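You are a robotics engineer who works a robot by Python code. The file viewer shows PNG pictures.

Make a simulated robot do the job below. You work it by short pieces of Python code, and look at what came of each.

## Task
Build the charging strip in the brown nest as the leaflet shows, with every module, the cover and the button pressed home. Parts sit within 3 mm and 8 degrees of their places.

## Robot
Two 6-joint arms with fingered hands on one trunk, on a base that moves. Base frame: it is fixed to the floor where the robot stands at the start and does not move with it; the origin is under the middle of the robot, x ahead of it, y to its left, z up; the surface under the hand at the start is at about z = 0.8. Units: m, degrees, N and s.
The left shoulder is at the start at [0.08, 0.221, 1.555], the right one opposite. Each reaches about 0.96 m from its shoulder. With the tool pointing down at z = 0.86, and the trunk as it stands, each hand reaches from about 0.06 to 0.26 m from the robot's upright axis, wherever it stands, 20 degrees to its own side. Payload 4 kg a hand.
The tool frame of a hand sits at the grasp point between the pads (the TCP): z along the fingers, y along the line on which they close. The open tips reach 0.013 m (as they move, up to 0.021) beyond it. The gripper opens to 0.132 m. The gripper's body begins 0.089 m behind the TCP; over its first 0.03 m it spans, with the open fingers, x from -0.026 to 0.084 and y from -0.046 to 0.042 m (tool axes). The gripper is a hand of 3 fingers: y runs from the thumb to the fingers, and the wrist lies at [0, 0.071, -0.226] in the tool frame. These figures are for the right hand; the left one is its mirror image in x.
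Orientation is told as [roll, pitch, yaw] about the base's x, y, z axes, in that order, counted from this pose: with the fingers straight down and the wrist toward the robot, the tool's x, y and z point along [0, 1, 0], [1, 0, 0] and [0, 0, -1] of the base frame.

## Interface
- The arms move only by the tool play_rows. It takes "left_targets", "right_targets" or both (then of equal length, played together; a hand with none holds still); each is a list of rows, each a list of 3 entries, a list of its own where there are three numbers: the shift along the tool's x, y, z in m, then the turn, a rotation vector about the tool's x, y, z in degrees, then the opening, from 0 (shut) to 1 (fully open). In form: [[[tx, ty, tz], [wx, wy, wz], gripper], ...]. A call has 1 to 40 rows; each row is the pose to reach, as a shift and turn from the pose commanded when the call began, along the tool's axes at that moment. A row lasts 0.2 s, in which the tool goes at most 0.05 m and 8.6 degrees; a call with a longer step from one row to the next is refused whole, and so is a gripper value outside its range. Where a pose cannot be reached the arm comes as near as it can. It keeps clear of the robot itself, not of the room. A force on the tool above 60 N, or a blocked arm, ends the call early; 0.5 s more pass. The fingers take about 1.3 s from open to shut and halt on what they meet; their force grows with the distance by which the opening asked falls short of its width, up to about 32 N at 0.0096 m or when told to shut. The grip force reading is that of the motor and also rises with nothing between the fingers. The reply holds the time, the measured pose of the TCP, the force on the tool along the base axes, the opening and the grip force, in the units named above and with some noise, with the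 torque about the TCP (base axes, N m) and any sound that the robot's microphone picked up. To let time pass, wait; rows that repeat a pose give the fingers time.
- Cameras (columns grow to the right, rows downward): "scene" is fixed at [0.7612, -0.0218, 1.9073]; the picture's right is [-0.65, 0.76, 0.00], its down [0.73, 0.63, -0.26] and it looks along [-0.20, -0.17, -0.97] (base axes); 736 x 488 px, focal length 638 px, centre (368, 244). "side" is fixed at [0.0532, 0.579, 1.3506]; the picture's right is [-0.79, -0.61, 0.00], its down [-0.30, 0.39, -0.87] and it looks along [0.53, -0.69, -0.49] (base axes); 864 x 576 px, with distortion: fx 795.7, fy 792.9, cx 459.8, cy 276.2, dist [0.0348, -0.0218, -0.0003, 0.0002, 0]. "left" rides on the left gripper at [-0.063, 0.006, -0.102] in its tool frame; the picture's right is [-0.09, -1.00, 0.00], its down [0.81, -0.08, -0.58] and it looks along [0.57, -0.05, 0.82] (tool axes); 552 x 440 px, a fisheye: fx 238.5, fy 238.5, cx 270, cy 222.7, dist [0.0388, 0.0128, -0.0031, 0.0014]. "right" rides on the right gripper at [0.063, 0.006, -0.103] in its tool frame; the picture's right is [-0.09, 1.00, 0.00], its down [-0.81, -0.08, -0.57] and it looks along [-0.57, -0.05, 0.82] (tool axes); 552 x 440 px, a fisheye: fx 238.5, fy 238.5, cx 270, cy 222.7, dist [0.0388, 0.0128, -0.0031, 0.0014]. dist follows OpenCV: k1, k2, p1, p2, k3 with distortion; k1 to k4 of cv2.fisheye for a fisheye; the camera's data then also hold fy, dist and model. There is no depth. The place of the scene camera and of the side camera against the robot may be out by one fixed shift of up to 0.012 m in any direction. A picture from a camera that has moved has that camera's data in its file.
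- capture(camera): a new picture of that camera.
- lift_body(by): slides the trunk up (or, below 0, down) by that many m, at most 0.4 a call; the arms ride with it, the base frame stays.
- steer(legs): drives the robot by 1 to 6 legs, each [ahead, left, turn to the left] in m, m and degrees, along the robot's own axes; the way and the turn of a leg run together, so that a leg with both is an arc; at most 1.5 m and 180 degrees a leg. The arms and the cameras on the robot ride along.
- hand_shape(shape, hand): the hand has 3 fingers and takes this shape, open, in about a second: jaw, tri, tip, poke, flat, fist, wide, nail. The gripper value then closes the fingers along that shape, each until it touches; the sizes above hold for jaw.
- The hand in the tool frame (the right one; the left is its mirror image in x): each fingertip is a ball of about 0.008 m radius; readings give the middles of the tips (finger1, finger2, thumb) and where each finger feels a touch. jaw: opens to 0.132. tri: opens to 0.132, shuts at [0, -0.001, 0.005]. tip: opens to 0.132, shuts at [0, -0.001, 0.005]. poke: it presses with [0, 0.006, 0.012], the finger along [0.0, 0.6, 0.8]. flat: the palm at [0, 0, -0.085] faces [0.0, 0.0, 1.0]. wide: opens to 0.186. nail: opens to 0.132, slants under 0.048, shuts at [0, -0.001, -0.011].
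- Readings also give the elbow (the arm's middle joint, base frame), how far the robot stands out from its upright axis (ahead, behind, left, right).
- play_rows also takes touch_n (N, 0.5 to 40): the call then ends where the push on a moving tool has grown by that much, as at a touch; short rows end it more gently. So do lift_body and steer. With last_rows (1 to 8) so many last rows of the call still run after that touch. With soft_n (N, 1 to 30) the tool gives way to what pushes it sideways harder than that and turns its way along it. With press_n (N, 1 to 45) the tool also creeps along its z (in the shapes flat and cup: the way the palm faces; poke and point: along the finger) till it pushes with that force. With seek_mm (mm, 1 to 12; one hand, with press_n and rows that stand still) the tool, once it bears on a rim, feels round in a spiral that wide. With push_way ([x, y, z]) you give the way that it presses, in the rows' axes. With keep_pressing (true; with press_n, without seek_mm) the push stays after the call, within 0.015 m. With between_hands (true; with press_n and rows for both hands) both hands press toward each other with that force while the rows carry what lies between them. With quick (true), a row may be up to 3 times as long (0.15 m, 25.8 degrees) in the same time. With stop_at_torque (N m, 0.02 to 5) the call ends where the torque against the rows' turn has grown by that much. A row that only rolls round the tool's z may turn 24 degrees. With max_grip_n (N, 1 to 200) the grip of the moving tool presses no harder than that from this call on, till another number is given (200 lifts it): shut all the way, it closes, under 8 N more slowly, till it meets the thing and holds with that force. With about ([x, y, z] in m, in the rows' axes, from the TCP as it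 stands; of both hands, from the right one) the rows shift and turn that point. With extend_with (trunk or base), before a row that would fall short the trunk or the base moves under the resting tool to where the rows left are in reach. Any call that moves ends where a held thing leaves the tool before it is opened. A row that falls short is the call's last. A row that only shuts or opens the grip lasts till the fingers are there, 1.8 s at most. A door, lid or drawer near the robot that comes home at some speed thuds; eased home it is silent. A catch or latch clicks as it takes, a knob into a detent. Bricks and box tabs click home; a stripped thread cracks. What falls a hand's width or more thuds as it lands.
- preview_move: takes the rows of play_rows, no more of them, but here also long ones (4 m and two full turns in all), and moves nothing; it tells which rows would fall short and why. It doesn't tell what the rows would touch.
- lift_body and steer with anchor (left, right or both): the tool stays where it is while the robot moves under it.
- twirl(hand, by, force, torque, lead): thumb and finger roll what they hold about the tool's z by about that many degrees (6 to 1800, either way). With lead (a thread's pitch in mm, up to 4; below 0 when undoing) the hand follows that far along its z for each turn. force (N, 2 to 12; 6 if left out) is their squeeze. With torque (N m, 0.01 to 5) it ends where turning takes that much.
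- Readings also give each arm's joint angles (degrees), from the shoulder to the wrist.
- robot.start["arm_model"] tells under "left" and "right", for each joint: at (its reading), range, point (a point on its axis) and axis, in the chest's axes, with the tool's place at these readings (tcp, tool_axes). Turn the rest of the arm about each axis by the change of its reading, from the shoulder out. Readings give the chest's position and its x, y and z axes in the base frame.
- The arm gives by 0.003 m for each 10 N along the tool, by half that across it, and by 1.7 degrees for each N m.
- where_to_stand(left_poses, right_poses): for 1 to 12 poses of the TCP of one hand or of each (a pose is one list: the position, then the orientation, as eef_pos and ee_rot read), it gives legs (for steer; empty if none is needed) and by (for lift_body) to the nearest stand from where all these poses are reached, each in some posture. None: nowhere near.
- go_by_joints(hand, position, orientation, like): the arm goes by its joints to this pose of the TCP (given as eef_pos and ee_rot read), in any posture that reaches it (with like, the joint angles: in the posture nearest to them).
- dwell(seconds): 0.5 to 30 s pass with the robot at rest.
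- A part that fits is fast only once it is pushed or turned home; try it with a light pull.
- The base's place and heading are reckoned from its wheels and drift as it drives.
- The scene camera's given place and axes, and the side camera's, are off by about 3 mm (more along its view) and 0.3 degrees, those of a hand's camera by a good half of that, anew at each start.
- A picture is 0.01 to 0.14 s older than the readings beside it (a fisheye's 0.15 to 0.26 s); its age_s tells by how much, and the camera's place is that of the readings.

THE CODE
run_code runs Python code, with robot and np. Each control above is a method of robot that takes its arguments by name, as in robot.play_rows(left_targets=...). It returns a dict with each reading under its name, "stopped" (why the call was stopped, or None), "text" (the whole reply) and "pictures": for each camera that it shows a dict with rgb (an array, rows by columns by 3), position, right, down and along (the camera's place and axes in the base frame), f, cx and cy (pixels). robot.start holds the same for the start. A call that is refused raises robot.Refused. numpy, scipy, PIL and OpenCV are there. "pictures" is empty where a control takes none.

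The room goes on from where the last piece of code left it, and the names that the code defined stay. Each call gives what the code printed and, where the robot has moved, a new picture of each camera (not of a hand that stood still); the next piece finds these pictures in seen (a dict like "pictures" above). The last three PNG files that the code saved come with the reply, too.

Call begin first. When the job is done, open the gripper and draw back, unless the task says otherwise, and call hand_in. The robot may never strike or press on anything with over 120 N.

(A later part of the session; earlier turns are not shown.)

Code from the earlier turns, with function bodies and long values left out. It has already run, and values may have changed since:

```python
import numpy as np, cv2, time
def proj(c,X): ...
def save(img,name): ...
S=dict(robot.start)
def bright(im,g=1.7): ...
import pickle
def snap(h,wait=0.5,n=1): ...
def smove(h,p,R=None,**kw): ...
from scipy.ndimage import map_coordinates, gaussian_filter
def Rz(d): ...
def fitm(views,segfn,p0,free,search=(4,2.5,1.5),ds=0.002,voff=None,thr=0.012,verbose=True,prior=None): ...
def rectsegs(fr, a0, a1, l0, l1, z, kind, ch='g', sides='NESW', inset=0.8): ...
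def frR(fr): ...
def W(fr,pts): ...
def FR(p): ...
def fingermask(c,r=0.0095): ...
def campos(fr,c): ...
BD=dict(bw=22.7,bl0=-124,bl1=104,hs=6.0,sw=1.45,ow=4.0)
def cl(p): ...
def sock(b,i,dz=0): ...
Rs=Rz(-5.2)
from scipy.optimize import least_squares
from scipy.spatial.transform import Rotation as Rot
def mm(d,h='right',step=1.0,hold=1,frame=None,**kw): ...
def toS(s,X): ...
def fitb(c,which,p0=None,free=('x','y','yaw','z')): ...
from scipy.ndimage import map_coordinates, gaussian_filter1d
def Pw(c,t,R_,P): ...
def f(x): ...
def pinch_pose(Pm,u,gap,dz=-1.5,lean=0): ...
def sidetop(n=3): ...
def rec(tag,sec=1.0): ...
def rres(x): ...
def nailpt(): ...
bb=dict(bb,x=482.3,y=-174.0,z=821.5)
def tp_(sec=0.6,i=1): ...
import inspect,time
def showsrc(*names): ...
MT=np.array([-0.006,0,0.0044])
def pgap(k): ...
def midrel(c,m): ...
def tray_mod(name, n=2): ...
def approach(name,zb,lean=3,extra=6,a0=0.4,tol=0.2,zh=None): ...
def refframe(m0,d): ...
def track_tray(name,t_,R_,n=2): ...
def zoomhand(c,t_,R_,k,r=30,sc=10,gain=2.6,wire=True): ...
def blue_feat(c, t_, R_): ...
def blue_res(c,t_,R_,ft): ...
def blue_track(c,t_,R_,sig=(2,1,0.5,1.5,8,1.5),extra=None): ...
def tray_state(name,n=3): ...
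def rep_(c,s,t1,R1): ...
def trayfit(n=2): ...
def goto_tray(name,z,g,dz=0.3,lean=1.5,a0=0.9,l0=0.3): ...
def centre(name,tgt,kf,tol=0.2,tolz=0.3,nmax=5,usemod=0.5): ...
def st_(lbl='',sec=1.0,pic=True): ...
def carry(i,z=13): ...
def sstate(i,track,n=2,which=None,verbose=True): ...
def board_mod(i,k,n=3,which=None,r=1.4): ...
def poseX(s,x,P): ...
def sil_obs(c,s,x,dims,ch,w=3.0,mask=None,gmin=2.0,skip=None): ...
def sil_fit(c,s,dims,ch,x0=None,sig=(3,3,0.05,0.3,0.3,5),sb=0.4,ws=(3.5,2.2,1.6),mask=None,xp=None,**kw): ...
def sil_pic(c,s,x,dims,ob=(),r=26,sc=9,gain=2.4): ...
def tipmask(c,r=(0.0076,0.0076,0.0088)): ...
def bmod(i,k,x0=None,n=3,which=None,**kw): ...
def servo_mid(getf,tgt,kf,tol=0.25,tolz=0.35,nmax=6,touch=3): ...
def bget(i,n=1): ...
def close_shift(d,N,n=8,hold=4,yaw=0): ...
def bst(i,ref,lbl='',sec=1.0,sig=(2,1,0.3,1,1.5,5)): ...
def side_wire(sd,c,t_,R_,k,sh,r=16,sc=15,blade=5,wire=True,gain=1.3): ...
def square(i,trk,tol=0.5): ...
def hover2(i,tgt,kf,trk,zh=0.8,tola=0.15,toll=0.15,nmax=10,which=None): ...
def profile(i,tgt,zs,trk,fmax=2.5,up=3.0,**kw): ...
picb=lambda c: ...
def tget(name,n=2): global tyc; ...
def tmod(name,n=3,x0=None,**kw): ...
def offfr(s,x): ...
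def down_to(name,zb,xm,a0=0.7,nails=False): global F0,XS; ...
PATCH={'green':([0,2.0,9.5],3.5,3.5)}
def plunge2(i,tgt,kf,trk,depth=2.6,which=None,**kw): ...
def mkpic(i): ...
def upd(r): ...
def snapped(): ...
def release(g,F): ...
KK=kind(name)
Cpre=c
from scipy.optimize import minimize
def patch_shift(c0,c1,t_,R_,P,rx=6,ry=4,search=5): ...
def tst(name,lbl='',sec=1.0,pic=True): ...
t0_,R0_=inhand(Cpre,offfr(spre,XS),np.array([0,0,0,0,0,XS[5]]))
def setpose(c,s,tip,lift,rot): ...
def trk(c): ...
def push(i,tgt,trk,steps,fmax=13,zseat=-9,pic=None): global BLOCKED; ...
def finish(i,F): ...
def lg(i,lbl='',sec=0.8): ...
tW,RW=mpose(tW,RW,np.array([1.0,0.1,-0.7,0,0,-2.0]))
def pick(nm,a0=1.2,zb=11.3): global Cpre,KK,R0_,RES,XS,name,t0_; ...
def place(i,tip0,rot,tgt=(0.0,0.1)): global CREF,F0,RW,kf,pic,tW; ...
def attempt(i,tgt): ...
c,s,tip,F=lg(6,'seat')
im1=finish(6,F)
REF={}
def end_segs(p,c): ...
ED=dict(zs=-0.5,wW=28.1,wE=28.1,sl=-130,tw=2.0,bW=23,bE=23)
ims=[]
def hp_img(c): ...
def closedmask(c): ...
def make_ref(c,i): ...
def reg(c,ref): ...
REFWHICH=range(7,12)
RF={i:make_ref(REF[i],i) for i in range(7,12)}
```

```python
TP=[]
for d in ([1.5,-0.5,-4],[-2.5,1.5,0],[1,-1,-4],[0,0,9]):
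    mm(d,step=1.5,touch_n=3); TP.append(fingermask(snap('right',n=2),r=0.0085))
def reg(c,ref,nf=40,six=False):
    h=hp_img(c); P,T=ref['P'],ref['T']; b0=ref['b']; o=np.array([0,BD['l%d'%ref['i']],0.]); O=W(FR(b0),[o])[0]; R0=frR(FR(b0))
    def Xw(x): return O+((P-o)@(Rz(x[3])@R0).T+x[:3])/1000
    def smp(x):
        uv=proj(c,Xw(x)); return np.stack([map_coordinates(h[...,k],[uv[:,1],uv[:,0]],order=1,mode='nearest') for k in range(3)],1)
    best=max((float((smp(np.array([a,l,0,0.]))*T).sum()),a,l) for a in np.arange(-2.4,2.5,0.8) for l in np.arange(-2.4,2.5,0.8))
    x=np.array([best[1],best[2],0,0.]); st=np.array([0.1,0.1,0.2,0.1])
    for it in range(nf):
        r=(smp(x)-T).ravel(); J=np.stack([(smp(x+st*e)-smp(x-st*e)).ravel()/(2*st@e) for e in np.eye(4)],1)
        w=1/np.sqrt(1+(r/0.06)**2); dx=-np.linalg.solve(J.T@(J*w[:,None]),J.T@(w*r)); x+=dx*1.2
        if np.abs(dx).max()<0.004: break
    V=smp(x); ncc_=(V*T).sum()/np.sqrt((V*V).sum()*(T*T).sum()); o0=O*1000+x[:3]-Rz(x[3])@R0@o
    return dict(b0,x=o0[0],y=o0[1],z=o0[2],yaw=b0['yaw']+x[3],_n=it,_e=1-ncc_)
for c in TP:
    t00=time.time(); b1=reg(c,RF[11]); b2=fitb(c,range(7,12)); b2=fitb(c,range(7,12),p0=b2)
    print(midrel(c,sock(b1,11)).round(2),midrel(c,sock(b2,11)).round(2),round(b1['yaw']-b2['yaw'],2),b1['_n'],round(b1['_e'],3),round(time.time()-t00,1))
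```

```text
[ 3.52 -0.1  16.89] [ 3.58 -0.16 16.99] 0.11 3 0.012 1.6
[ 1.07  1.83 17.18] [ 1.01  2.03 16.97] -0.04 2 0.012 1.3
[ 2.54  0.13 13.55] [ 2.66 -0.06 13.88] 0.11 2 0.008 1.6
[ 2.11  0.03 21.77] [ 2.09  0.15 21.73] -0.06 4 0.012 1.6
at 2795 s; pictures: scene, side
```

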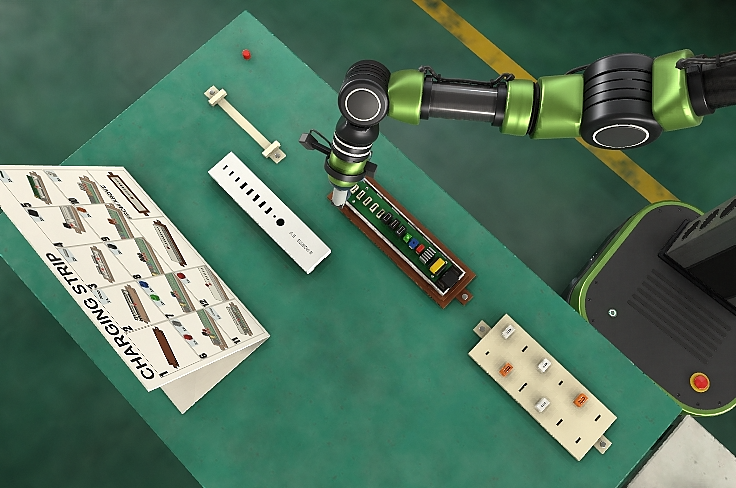

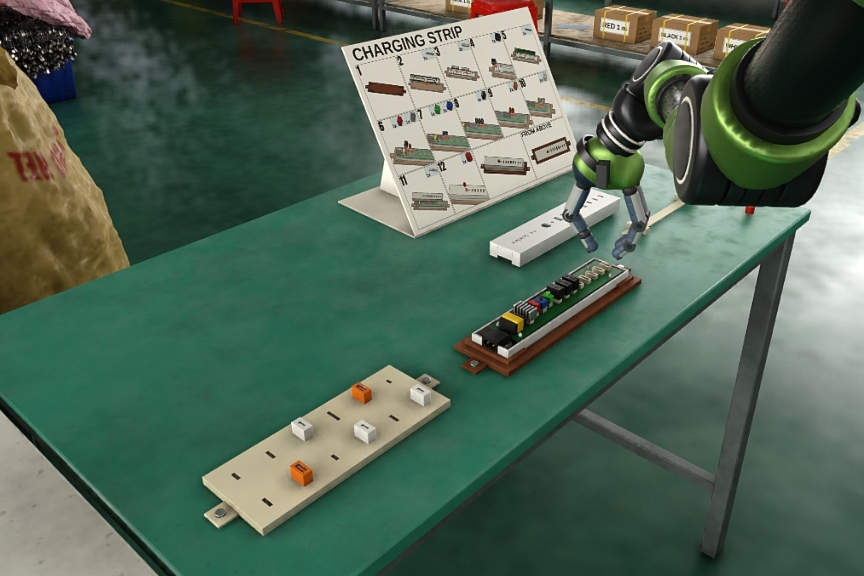

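```python
def boardfit(c,i):
    if i>=8: return reg(c,RF[i])
    return fitb(c,range(i+1,min(12,i+9)))
def sstate(i,track,n=2,which=None,verbose=True):
    c=snap('right',n=n); b=boardfit(c,i); s=sock(b,i)
    p,R=c['tp'],c['tR']; tip=toS(s,p+R@(tW+RW@np.array([0,0,-0.005]))); rv=Rot.from_matrix(Rz(s['yaw']).T@R@RW).as_rotvec(degrees=True)
    x=track(c)
    if verbose: print('tip',tip.round(2),'rot',rv.round(1),'drift',x.round(2),'gf',S['right_grasp_force'],'fit',b['_n'],round(b['_e'],3))
    return c,s,tip,rv,x
def bget(i,n=1):
    c=fingermask(snap('right',n=n),r=0.0085); return c,sock(boardfit(c,i),i)
im2=pick('orange1'); save(im2,'p.png')
```

```text
[-0.14  0.2   0.   -0.02  0.06  0.29  0.11] 0.1 58
  mid [ 0.4  -1.68 29.65] F [-0.2  0.4  1. ] None
  mid [ 1.91  0.4  18.28] F [-0.4 -0.9  0.1] None
  mid [ 1.46 -0.22 17.97] F [-0.5  0.9 -0.4] None
  module [-0.12  0.21  0.   -0.06  0.27  0.23  0.14] 0.19 64
  mid [ 1.4  -0.27 17.93] F [ 0.1  0.4 -0.3] None
  mid [ 1.28  0.62 11.33] F [0.2 1.3 0.5] None
  mid [ 0.71 -0.07 10.92] F [ 0.6 -0.1 -0.9] None
  mid [ 0.92  0.06 11.48] F [-0.1 -0.9 -0.1] None
  module [-0.06  0.27 -0.   -0.22  0.62  0.66  0.09] 0.25 61 mid [ 0.9   0.06 11.46]
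3N mid [ 1.37  0.19 11.86] F [-0.16  0.08  0.03] gf 2.8 shift [-0.02  0.23 -2.75  0.9 ] top [ 0.48  0.39 14.39] yaw -2.3 touch z [None, 4.6, 4.8]
up mid [ 1.48  0.3  13.46] F [-0.14 -0.08 -0.48] gf 3.6 shift [-0.08  0.21 -2.58  0.9 ] top [ 0.53  0.47 16.  ] yaw -2.1 touch z [None, 4.9, 4.2]
9N mid [ 1.56  0.53 13.63] F [-0.31  0.11 -0.19] gf 9.2 shift [-0.6  -0.14 -3.21  0.86] top [ 0.09  0.29 16.16] yaw -1.3 touch z [None, 4.9, 3.5]
    [[0.0126, 0.0012, 0.002], [-0.0117, 0.0163, 0.0045], [0.0003, -0.0143, 0.0042]]
9N+ mid [ 1.65  0.59 14.13] F [-0.42 -0.21 -0.29] gf 9.1 shift [-0.33 -0.02 -4.23  0.89] top [ 0.45  0.48 16.67] yaw -2.3 touch z [None, 4.5, 4.6]
at 2830 s; pictures: scene, right, side, p.png
```

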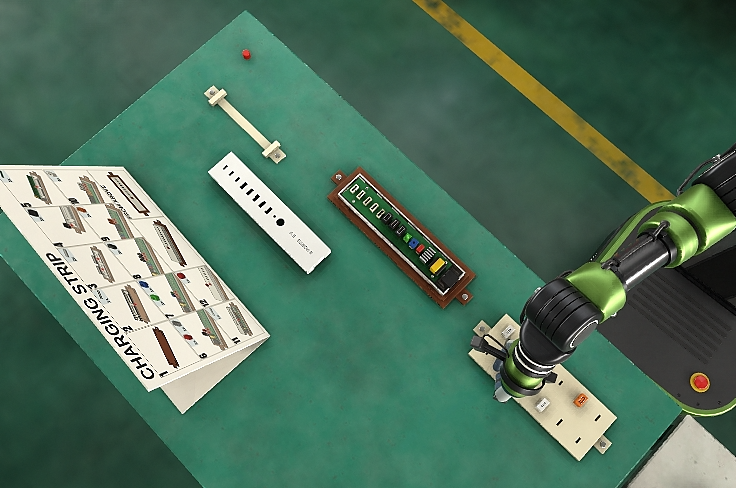

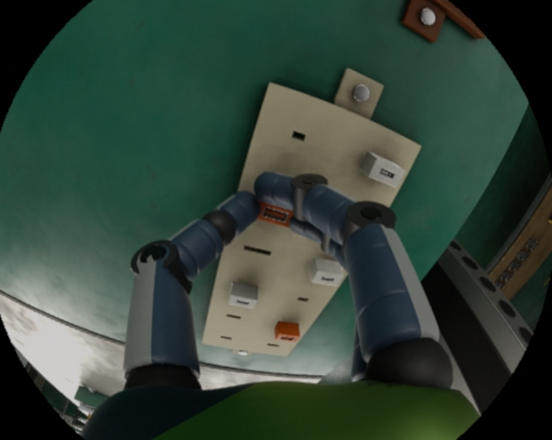

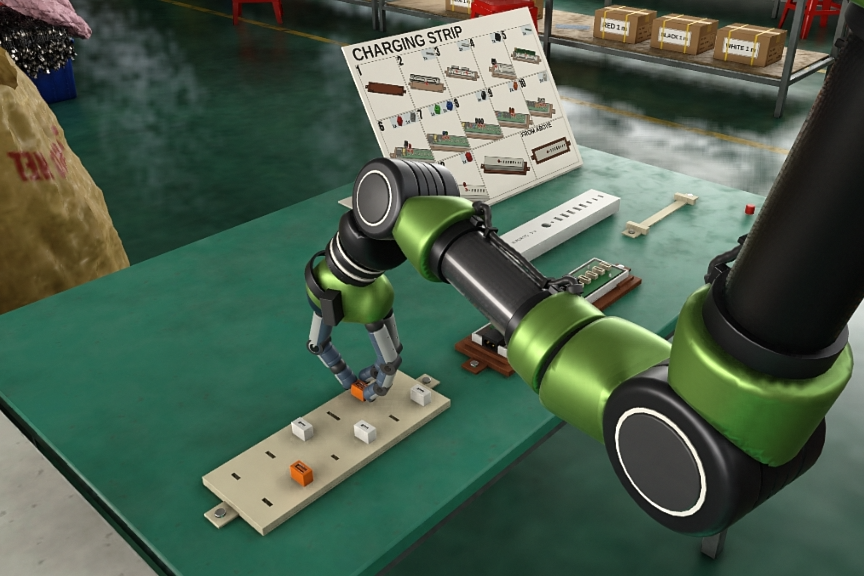

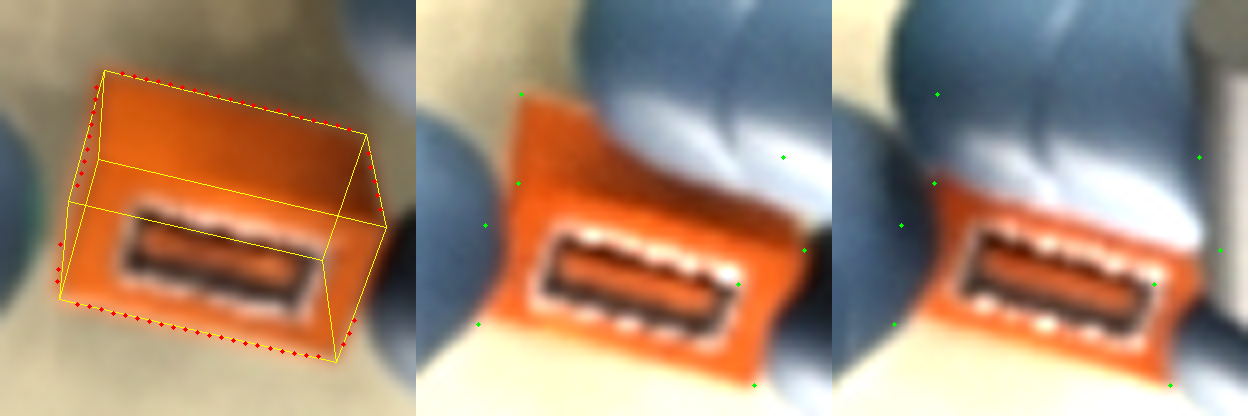

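```python
tip,F=place(7,[0.4,0.25],[0,0,-2.0])
```

```text
spring-back [-0.07  0.02  1.09  0.93]
tip [0.24 0.27 8.54] rot [ 0.   0.1 -0.4] drift [-0.01  0.01  0.84  0.73] gf 8.7 fit 189 0.138
hover [0.3  0.34 2.47] 7 [0.14 0.18 2.28]
   tip [-0.07  0.21  1.19] F [ 0.33 -0.07  1.22] excess 1.5 drift [ 0.2   0.13 -0.19  0.71] gf 8.7 [None, 4.4, 4.0]
   tip [-0.48  0.25 -0.45] F [ 0.63 -0.36  2.95] excess 0.8 drift [-0.82  0.35 -0.3   0.67] gf 8.7 [None, 4.6, 4.3]
   tip [-0.48  0.38 -1.77] F [ 0.59 -0.1   5.91] excess 1.9 drift [-0.22  0.77 -0.61  0.71] gf 9.2 [None, 4.7, 4.8]
   tip [-0.12 -0.15 -2.55] F [-0.09 -0.1   6.37] excess 1.2 drift [-0.16  0.72 -1.44  0.75] gf 9.0 [None, 5.1, 3.8]
   tip [-0.36 -0.01 -3.75] F [-0.12 -0.12  7.69] excess 0.8 drift [-0.92  0.8   0.98  0.7 ] gf 8.3 [None, 5.3, 2.5]
   tip [-0.27  0.09 -4.86] F [-0.11  0.44  9.95] excess 1.5 drift [-1.38  1.01  0.81  0.69] gf 8.8 [None, 4.6, 2.7]
>> heard: snap
   tip [-0.5   0.08 -6.62] F [-0.52 -0.46  7.95] excess -3.1 drift [-0.88  1.15 -0.21  0.7 ] gf 9.7 [None, 4.7, 4.1]
at 2867 s; pictures: scene, right, side, p.png
```

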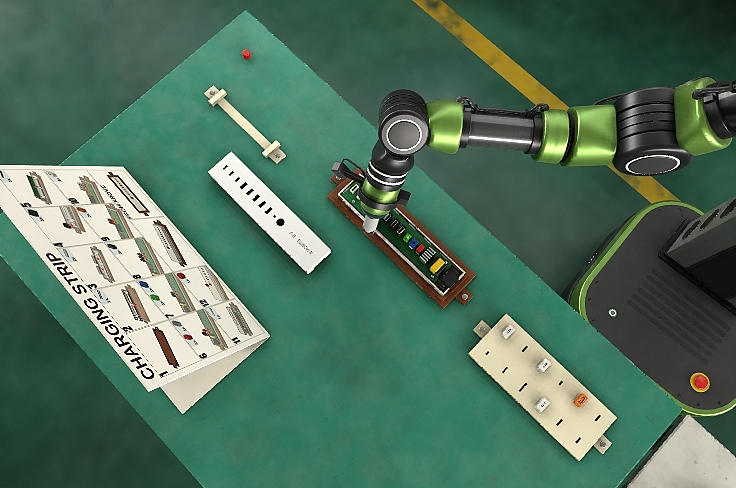

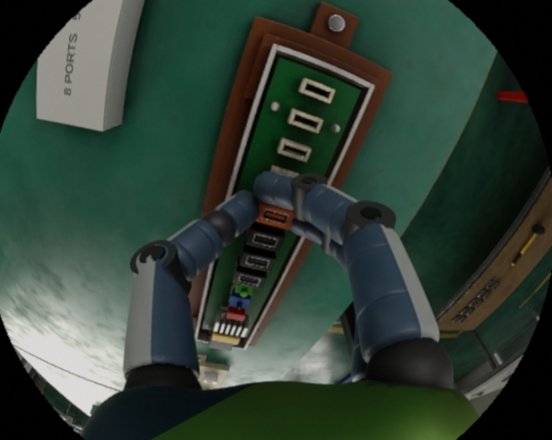

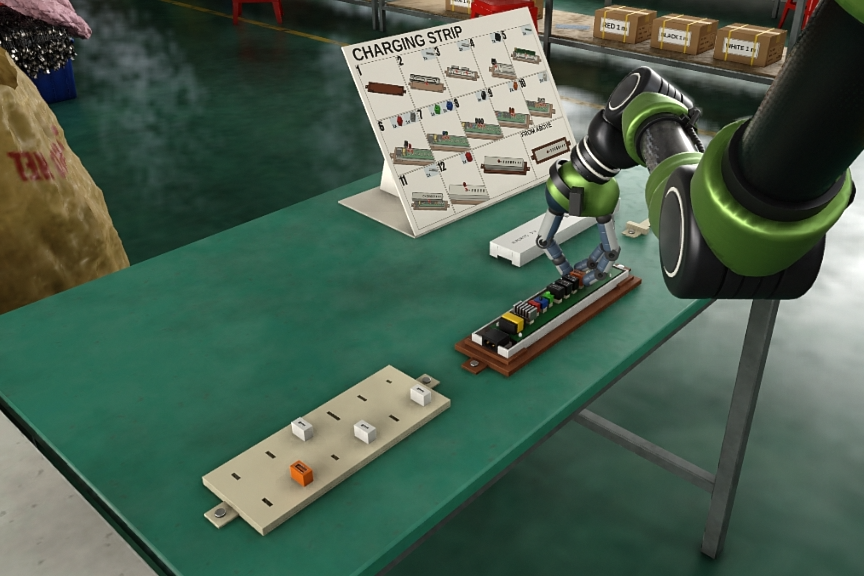

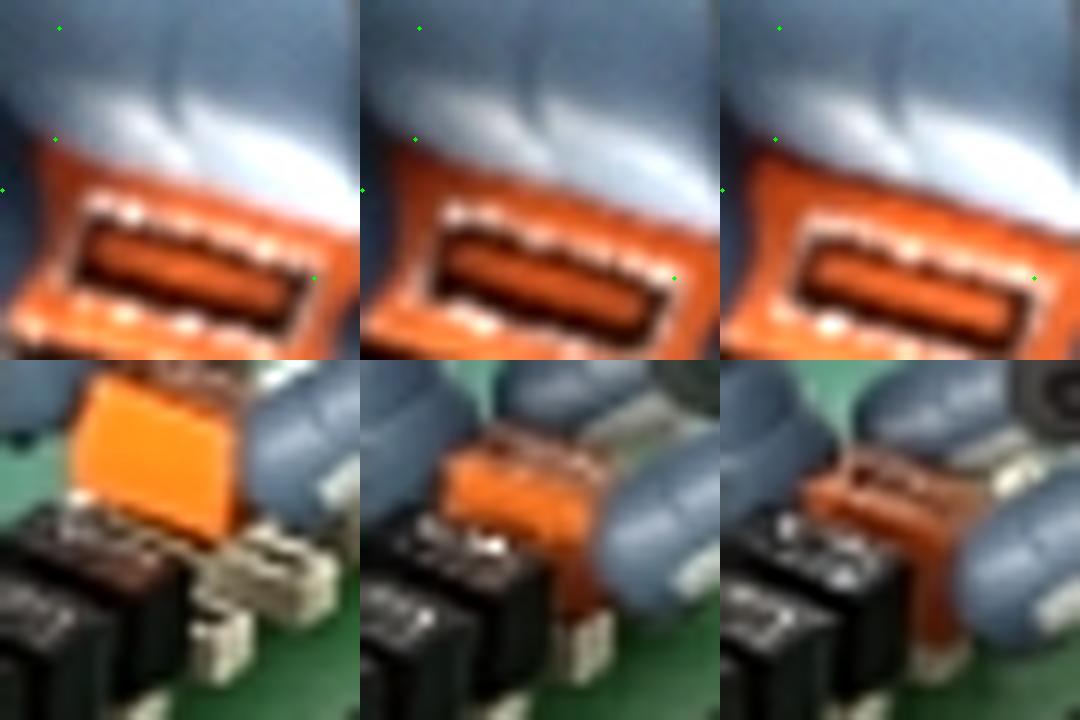

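```python
def newref(i):
    global REFWHICH
    off,R=pinch_pose([2.0,0.5,18.5],[1,0,0],pgap('orange'),dz=-0.3,lean=3); R=Rz(1.3)@Rot.from_rotvec(Rs@[0,np.radians(1.5),0]).as_matrix()@R
    p=W(FR(sock(bb,i)),[[2.0,0.5,18.5]])[0]-R@MT
    smove('right',p+[0,0,0.008],R,step=0.004,touch_n=3); smove('right',p,R,step=0.003,hold=1,touch_n=3)
    c=fingermask(snap('right',n=5),r=0.0085); old=RF[i]; bo=reg(c,old); REFWHICH=range(i,12)
    if i<10: bn=fitb(c,REFWHICH,p0=bo)
    else: bn=fitb(c,REFWHICH,p0=bo,free=('x','y'))
    print('ref',i,'old landmarks',midrel(c,sock(bo,i)).round(2),'sockets',midrel(c,sock(bn,i)).round(2),bn['_n'],round(bn['_e'],2))
    RF[i]=make_ref2(c,i,bn)
src_=inspect.getsource(make_ref).replace("def make_ref(c,i):","def make_ref2(c,i,b):").replace("c=fingermask(c,r=0.0085); b=fitb(c,range(i,12) if i<10 else range(i,12)); ","pass").replace("b=fitb(c,REFWHICH,p0=b); ","")
exec(src_)
src_=inspect.getsource(push).replace("ex>2.0","ex>2.7"); exec(src_)
im1=finish(7,F); save(im1,'q.png'); newref(8)
im2=pick('orange2'); save(im2,'p.png')
```

```text
unloaded [ 0.35 -0.14  2.89]
open [ 0.31 -0.22 -0.39] None
heard since []
ref 8 old landmarks [ 0.72  0.45 19.04] sockets [ 0.72  0.44 19.01] 236 0.15
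[-0.04  0.1   0.    0.01  0.06  0.36  0.09] 0.13 59
  mid [ 1.66 -0.56 30.34] F [ 0.1 -0.5  0.3] None
  mid [ 1.38 -0.86 18.32] F [ 0.1 -0.5 -1.1] None
  mid [ 1.5  -0.63 17.82] F [-0.1 -1.1  0.1] None
  mid [ 1.28  0.29 17.97] F [-0.2 -0.6 -0.9] None
  module [-0.18  0.07 -0.   -0.13  0.34  0.73  0.05] 0.18 54
  mid [ 1.48  0.27 18.06] F [ 0.6 -0.4 -0.5] None
  mid [ 1.14  0.15 11.56] F [-0.2 -0.7  0.8] None
  module [ 0.32  0.08 -0.   -0.28  0.5   0.44  0.04] 0.15 55 mid [ 1.15  0.18 11.63]
3N mid [ 1.13  0.49 11.17] F [-0.24 -0.2  -0.24] gf 3.3 shift [-0.76  0.32  1.26  0.87] top [-0.54  0.63 13.54] yaw 2.2 touch z [None, 6.6, 4.5]
up mid [ 1.6   0.17 13.73] F [-0.67 -0.21 -0.05] gf 3.0 shift [ 0.09  0.48 -3.51  0.87] top [ 0.77  0.49 16.1 ] yaw -2.6 touch z [None, 5.6, 4.1]
9N mid [ 1.77 -0.22 14.4 ] F [-0.75  0.05  1.16] gf 9.1 shift [-0.72  0.72 -3.51  0.89] top [ 0.12  0.3  16.77] yaw -1.6 touch z [None, 5.4, 4.3]
    [[0.0122, 0.0009, 0.0015], [-0.0117, 0.0149, 0.0051], [-0.0003, -0.0153, 0.0041]]
9N+ mid [ 1.94 -0.   14.93] F [-0.24 -0.15  0.24] gf 9.3 shift [-1.06  0.62 -0.8   0.88] top [-0.04  0.4  17.3 ] yaw 1.1 touch z [None, 4.8, 3.3]
at 2912 s; pictures: scene, right, side, q.png, p.png
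```

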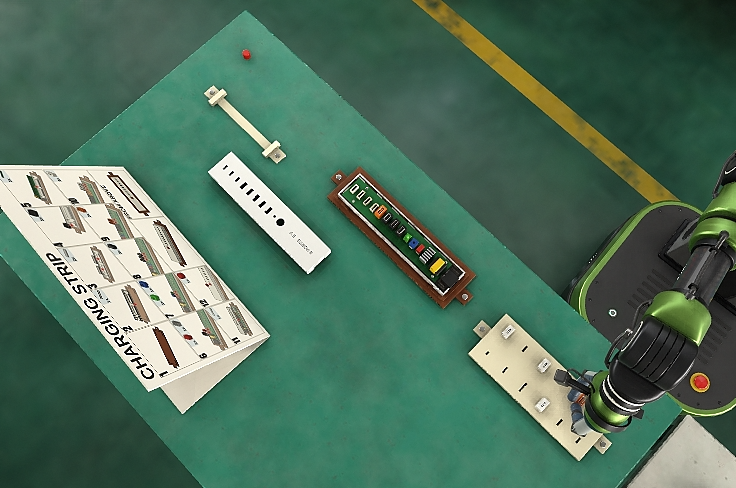

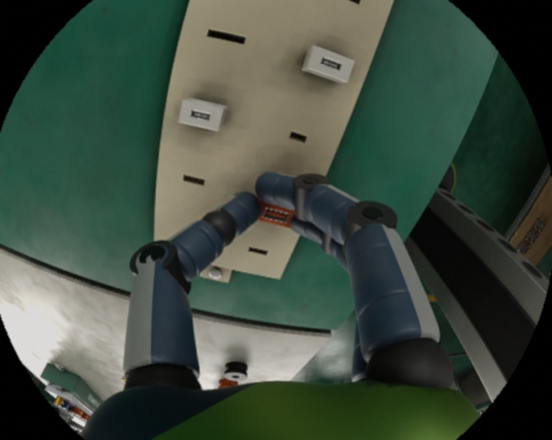

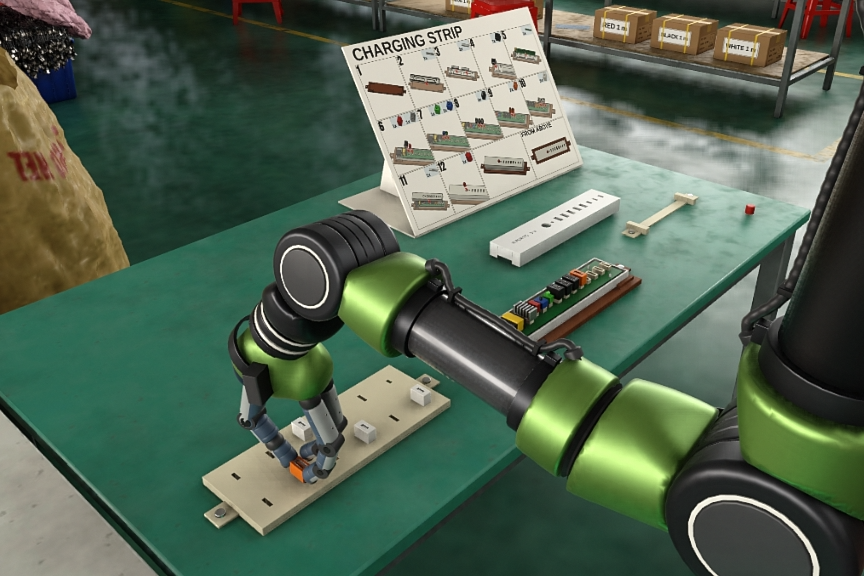

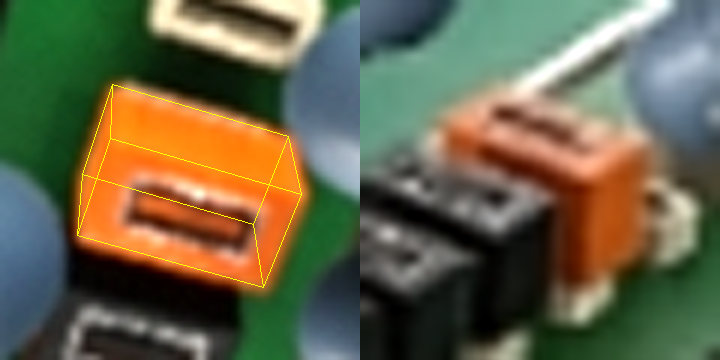

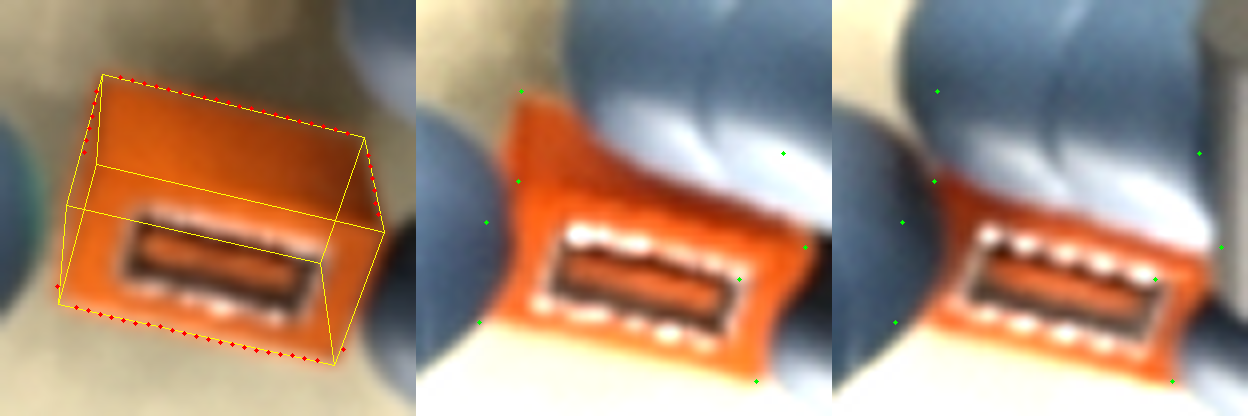

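```python
def patch_shift(c0,c1,t_,R_,P,rx=6,ry=4,search=5):
    u=proj(c0,Pw(c0,t_,R_,[P]))[0]; ea=proj(c0,Pw(c0,t_,R_,[np.add(P,[1,0,0])]))[0]-u; el=proj(c0,Pw(c0,t_,R_,[np.add(P,[0,1,0])]))[0]-u
    A,L=np.meshgrid(np.arange(-rx,rx+.01,0.3),np.arange(-ry,ry+.01,0.3)); x0,y0=int(u[0])-36,int(u[1])-36
    def smp(c):
        im=c['rgb'][y0:y0+73,x0:x0+73,0].astype(float); Q=u+A[...,None]*ea+L[...,None]*el
        im=np.minimum(im,np.percentile(map_coordinates(im,[Q[...,1]-y0,Q[...,0]-x0],order=1),65))
        im=np.log(im+20); im=gaussian_filter(im,0.6)-gaussian_filter(im,4)
        def f(d):
            th=np.radians(d[2]); a=A*np.cos(th)-L*np.sin(th)+d[0]; l=A*np.sin(th)+L*np.cos(th)+d[1]; Q=u+a[...,None]*ea+l[...,None]*el
            V=map_coordinates(im,[Q[...,1]-y0,Q[...,0]-x0],order=1); return V-V.mean()
        return f
    T=smp(c0)((0,0,0)); f=smp(c1)
    def sc(d): V=f(d); return (T*V).sum()/np.sqrt((T*T).sum()*(V*V).sum()+1e-12)
    rg=np.arange(-search*0.5,search*0.5+.01,0.5); best=max(((sc((i,j,0)),i,j) for i in rg for j in rg)); d=np.array([best[1],best[2],0.])
    r=minimize(lambda d:-sc(d),d,method='Nelder-Mead',options=dict(xatol=0.01,fatol=1e-5,initial_simplex=d+np.array([[0,0,0],[.3,0,0],[0,.3,0],[0,0,2]])))
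    return np.r_[r.x,-r.fun]
PATCH['orange']=([0,0.3,14.0],7.0,3.3); PATCH['white']=([0,0.3,14.0],6.0,3.0)
for r in RES:
    c,s=r[:2]; sh=patch_shift(Cpre,c,t0_,R0_,*PATCH[KK],search=7); top=toS(s,Pw(c,t0_,R0_,[[sh[0],sh[1],14]])[0])
    yw=Rot.from_matrix(Rz(s['yaw']).T@c['tR']@R0_).as_rotvec(degrees=True)[2]+sh[2]; print(sh.round(2),top.round(2),round(yw,1),r[2].round(2))
tip,F=place(8,[0.2,0.15],[0,0,float(np.clip(yw,-2.5,2.5))*0.8])
```

```text
[-0.64  0.29 -0.23  0.92] [-0.43  0.61 13.54] 0.7 [-0.24 -0.2  -0.24]
[ 0.18  0.51 -3.37  0.93] [ 0.86  0.53 16.1 ] -2.4 [-0.67 -0.21 -0.05]
[-1.15  0.59 -1.01  0.91] [-0.12  0.37 17.3 ] 0.9 [-0.24 -0.15  0.24]
spring-back [ 0.03  0.   -0.28  0.96]
tip [-1.42  1.08  8.95] rot [-0.3  0.4  0. ] drift [ 0.49 -0.29 -0.91  0.89] gf 9.0 fit 5 0.01
hover [0.02 0.54 1.97] 7 [-0.24  0.24  2.12]
   tip [-0.73  0.35  0.03] F [0.02 0.16 1.46] excess 0.0 drift [ 0.51 -0.15 -1.67  0.88] gf 8.9 [None, 5.1, 3.9]
   tip [ 0.    0.38 -0.96] F [-0.43  0.26  2.19] excess -0.6 drift [ 0.41 -0.05 -1.37  0.89] gf 9.3 [None, 4.7, 4.1]
   tip [-0.32  0.4  -2.18] F [-0.24  0.25  4.67] excess 0.1 drift [ 0.03  0.17 -0.87  0.91] gf 8.9 [None, 4.0, 3.7]
   tip [-0.16 -0.07 -3.  ] F [-1.22  0.6   6.65] excess 0.9 drift [-0.78  0.34  0.79  0.87] gf 8.8 [None, 5.3, 2.3]
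   tip [-0.56  0.01 -3.78] F [-1.57  1.05  8.26] excess 1.3 drift [-0.8   0.8   0.08  0.86] gf 8.7 [None, 5.5, 3.9]
   tip [-0.37  0.41 -4.93] F [-2.67  0.61 10.27] excess 1.7 drift [-1.57  1.36  2.47  0.81] gf 9.5 [None, 5.3, 4.1]
   tip [-0.55  0.26 -6.47] F [-1.39  0.59  8.73] excess -2.1 drift [-1.21  1.43  1.66  0.86] gf 8.7 [None, 3.8, 4.5]
   tip [-0.46  0.42 -6.79] F [-1.05  0.38  8.83] excess -2.5 drift [-1.26  1.58  1.07  0.82] gf 9.6 [None, 4.4, 4.2]
   tip [-0.39  0.3  -7.43] F [-1.17  0.12 10.28] excess -1.9 drift [-1.35  1.75  1.49  0.83] gf 8.9 [None, 5.4, 3.7]
>> heard: snap
   tip [-0.34  0.31 -9.4 ] F [-0.69  0.33  9.35] excess -5.7 drift [-1.15  1.98  1.33  0.84] gf 9.3 [None, 5.5, 3.6]
at 2956 s; pictures: scene, right, side, p.png
```

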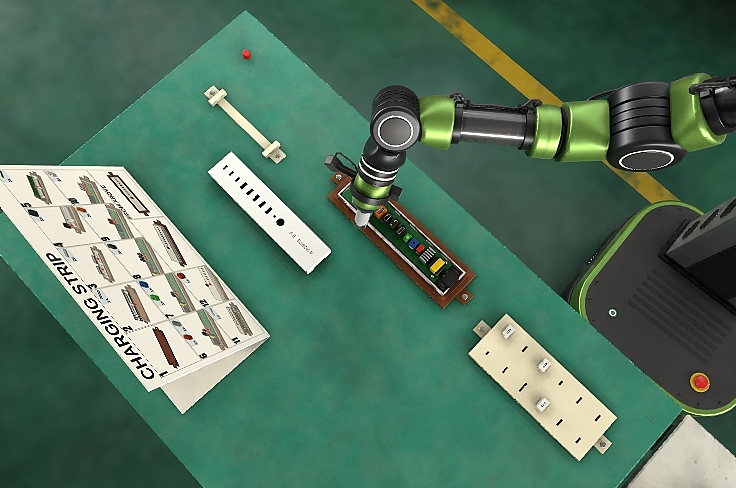

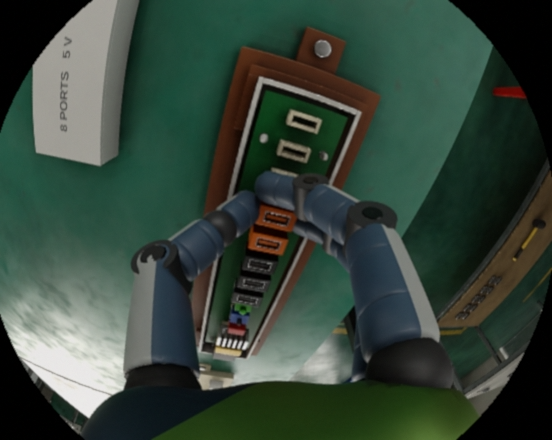

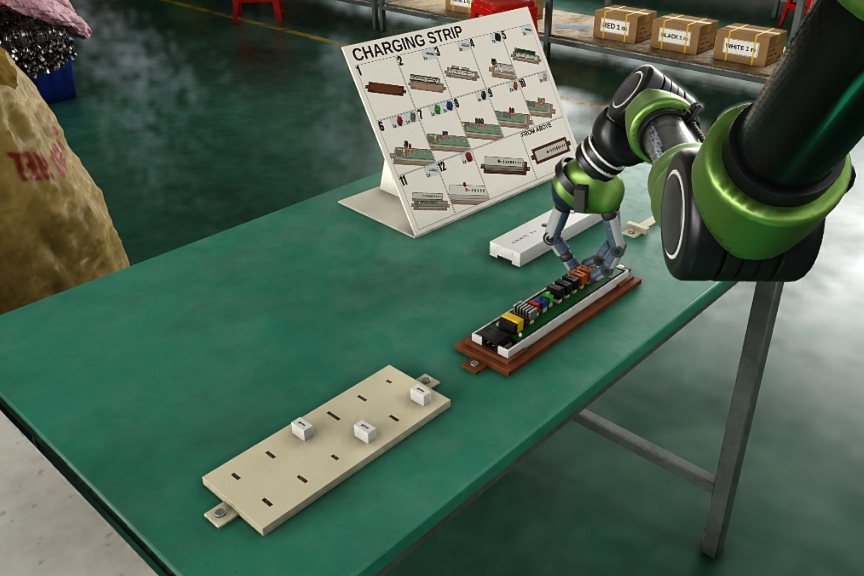

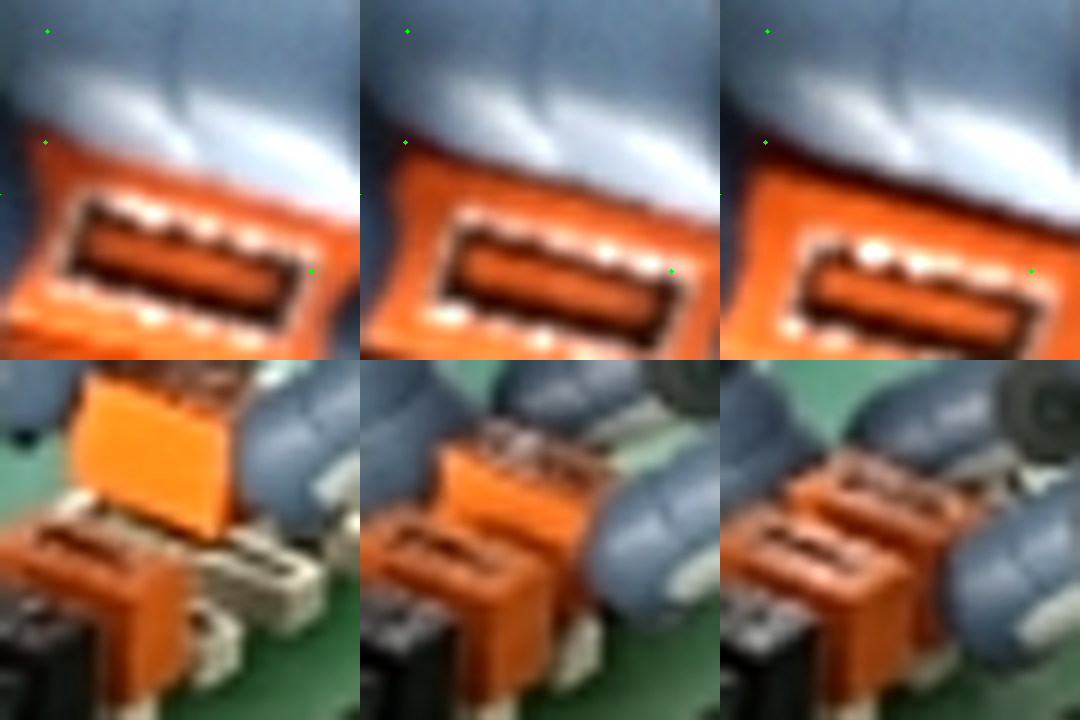

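```python
src_=inspect.getsource(pick).replace("0.1,0],9,yaw=1","0.1,0],10,yaw=1").replace("zb=11.3","zb=11.6"); exec(src_)
im1=finish(8,F); save(im1,'q.png'); newref(9)
im2=pick('white1'); save(im2,'p.png')
```

```text
unloaded [-0.1   0.02  2.81]
open [-0.28  0.5   0.06] None
heard since []
ref 9 old landmarks [ 0.72  0.85 18.49] sockets [ 0.79  0.77 18.82] 167 0.13
[-0.02  0.05  0.   -0.04 -0.1  -0.19  0.28] 0.25 59
  mid [ 0.26  0.18 30.4 ] F [ 0.3 -0.  -0.7] None
  mid [ 1.3   0.25 17.81] F [ 0.1 -0.3 -0.1] None
  module [-0.18 -0.03  0.   -0.05 -0.02  0.34  0.29] 0.35 54
  mid [ 1.49  0.33 17.85] F [ 0.3 -0.3  1.2] None
  mid [ 1.47 -0.55 12.  ] F [-0.2  0.2 -0.3] None
  mid [ 1.45 -0.5  12.01] F [ 0.6 -0.7 -0.6] None
  mid [ 1.46 -0.49 12.04] F [ 0.1 -0.2  0.3] None
  mid [ 0.91  0.22 11.48] F [ 0.3 -0.8 -0.6] None
  module [ 0.12 -0.14 -0.   -0.69  0.23  0.85  0.17] 0.31 55 mid [ 0.88  0.22 11.47]
3N mid [ 0.67  0.33 11.62] F [-0.18 -0.07  0.79] gf 3.1 shift [ 0.05  0.06 -1.25  0.97] top [-0.    0.11 14.16] yaw -0.2 touch z [None, 4.8, 4.5]
up mid [ 0.71  0.4  13.58] F [-0.73 -0.06 -0.3 ] gf 2.9 shift [-0.05 -0.06 -1.95  0.95] top [-0.06  0.06 16.12] yaw -0.8 touch z [None, 6.4, 3.8]
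9N mid [ 1.18  0.64 13.54] F [-0.49 -0.12 -0.13] gf 9.8 shift [-1.15 -0.25  0.25  0.93] top [-0.68  0.06 16.08] yaw 2.2 touch z [None, 6.2, 4.1]
    [[0.012, -0.0002, 0.0026], [-0.0124, 0.0159, 0.0054], [-0.0001, -0.0137, 0.0028]]
9N+ mid [ 1.2   0.72 14.23] F [-0.78 -0.32 -0.34] gf 9.7 shift [-1.12 -0.25 -0.92  0.95] top [-0.63  0.15 16.77] yaw 1.0 touch z [None, 5.6, 3.5]
at 3001 s; pictures: scene, right, side, q.png, p.png
```

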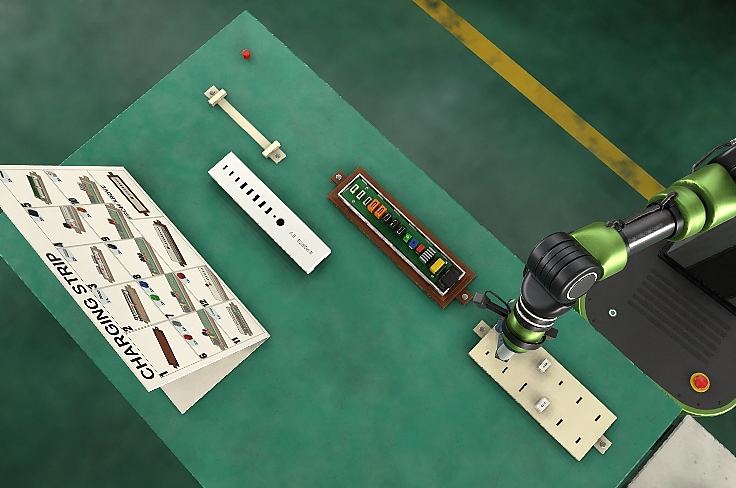

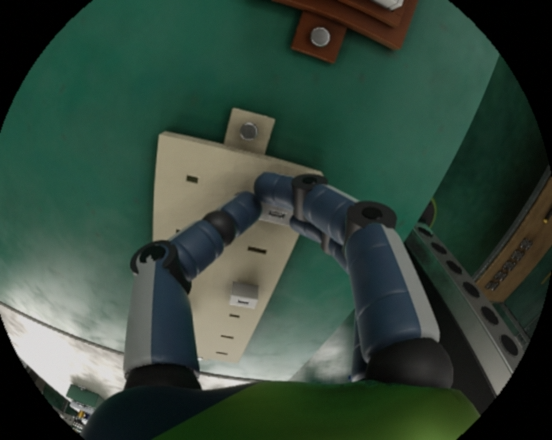

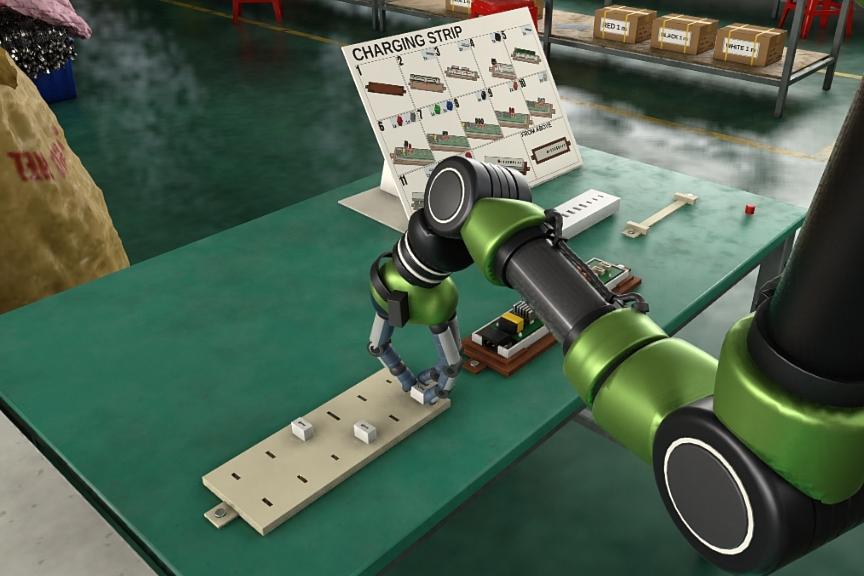

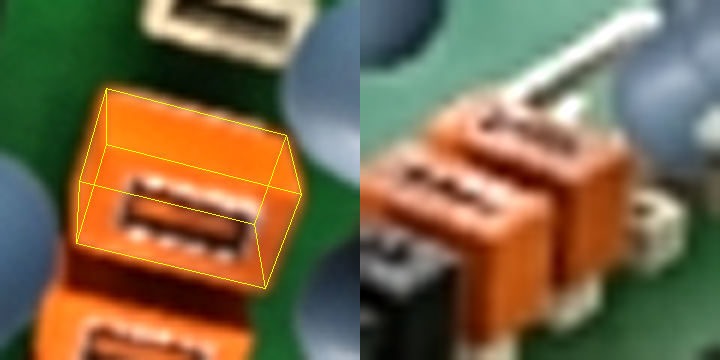

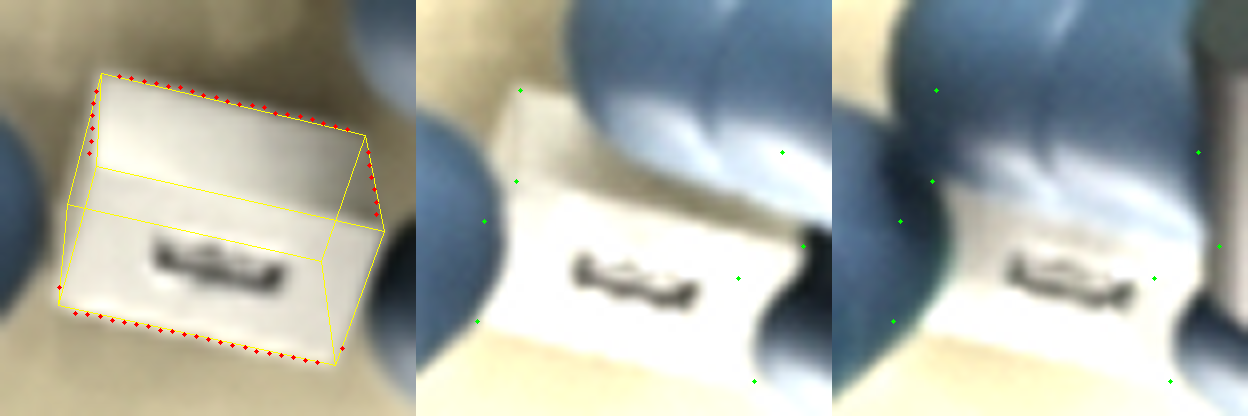

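```python
tip,F=place(9,[0.25,0.15],[0,-2.6,0.0])
```

```text
spring-back [ 0.22  0.14 -0.39  0.98]
tip [-2.05  0.48  8.48] rot [-0.  -0.2 -0.4] drift [0.41 0.07 1.29 0.96] gf 10.0 fit 2 0.006
hover [-0.31 -0.08  2.37] 6 [-0.28 -0.04  2.21]
   tip [-0.5   0.33 -0.08] F [-0.57 -0.18  1.9 ] excess 0.3 drift [ 0.48  0.38 -0.11  0.96] gf 10.5 [None, 4.6, 4.1]
   tip [-0.67  0.21 -0.65] F [0.59 0.05 2.65] excess 0.3 drift [ 0.47  0.46 -1.05  0.94] gf 9.4 [None, 3.9, 4.4]
   tip [-0.59  0.35 -1.72] F [0.03 0.03 5.07] excess 1.1 drift [0.06 0.56 0.42 0.94] gf 10.3 [None, 5.7, 4.0]
   tip [-0.58  0.14 -2.89] F [0.76 0.19 6.19] excess 0.5 drift [-0.08  0.69  2.24  0.95] gf 9.9 [None, 4.7, 4.5]
   tip [-0.39  0.04 -3.83] F [-0.09  0.81  7.93] excess 0.9 drift [-0.28  0.77  2.42  0.94] gf 9.8 [None, 5.1, 3.3]
   tip [-0.09  0.15 -4.71] F [-0.63  0.55  8.73] excess 0.4 drift [-0.49  0.92  0.8   0.94] gf 10.0 [None, 5.2, 3.3]
>> heard: snap
   tip [-0.14  0.16 -6.78] F [-0.68  0.83  7.5 ] excess -3.8 drift [-0.45  0.91 -1.12  0.95] gf 10.5 [None, 5.1, 3.1]
at 3038 s; pictures: scene, right, side, p.png
```

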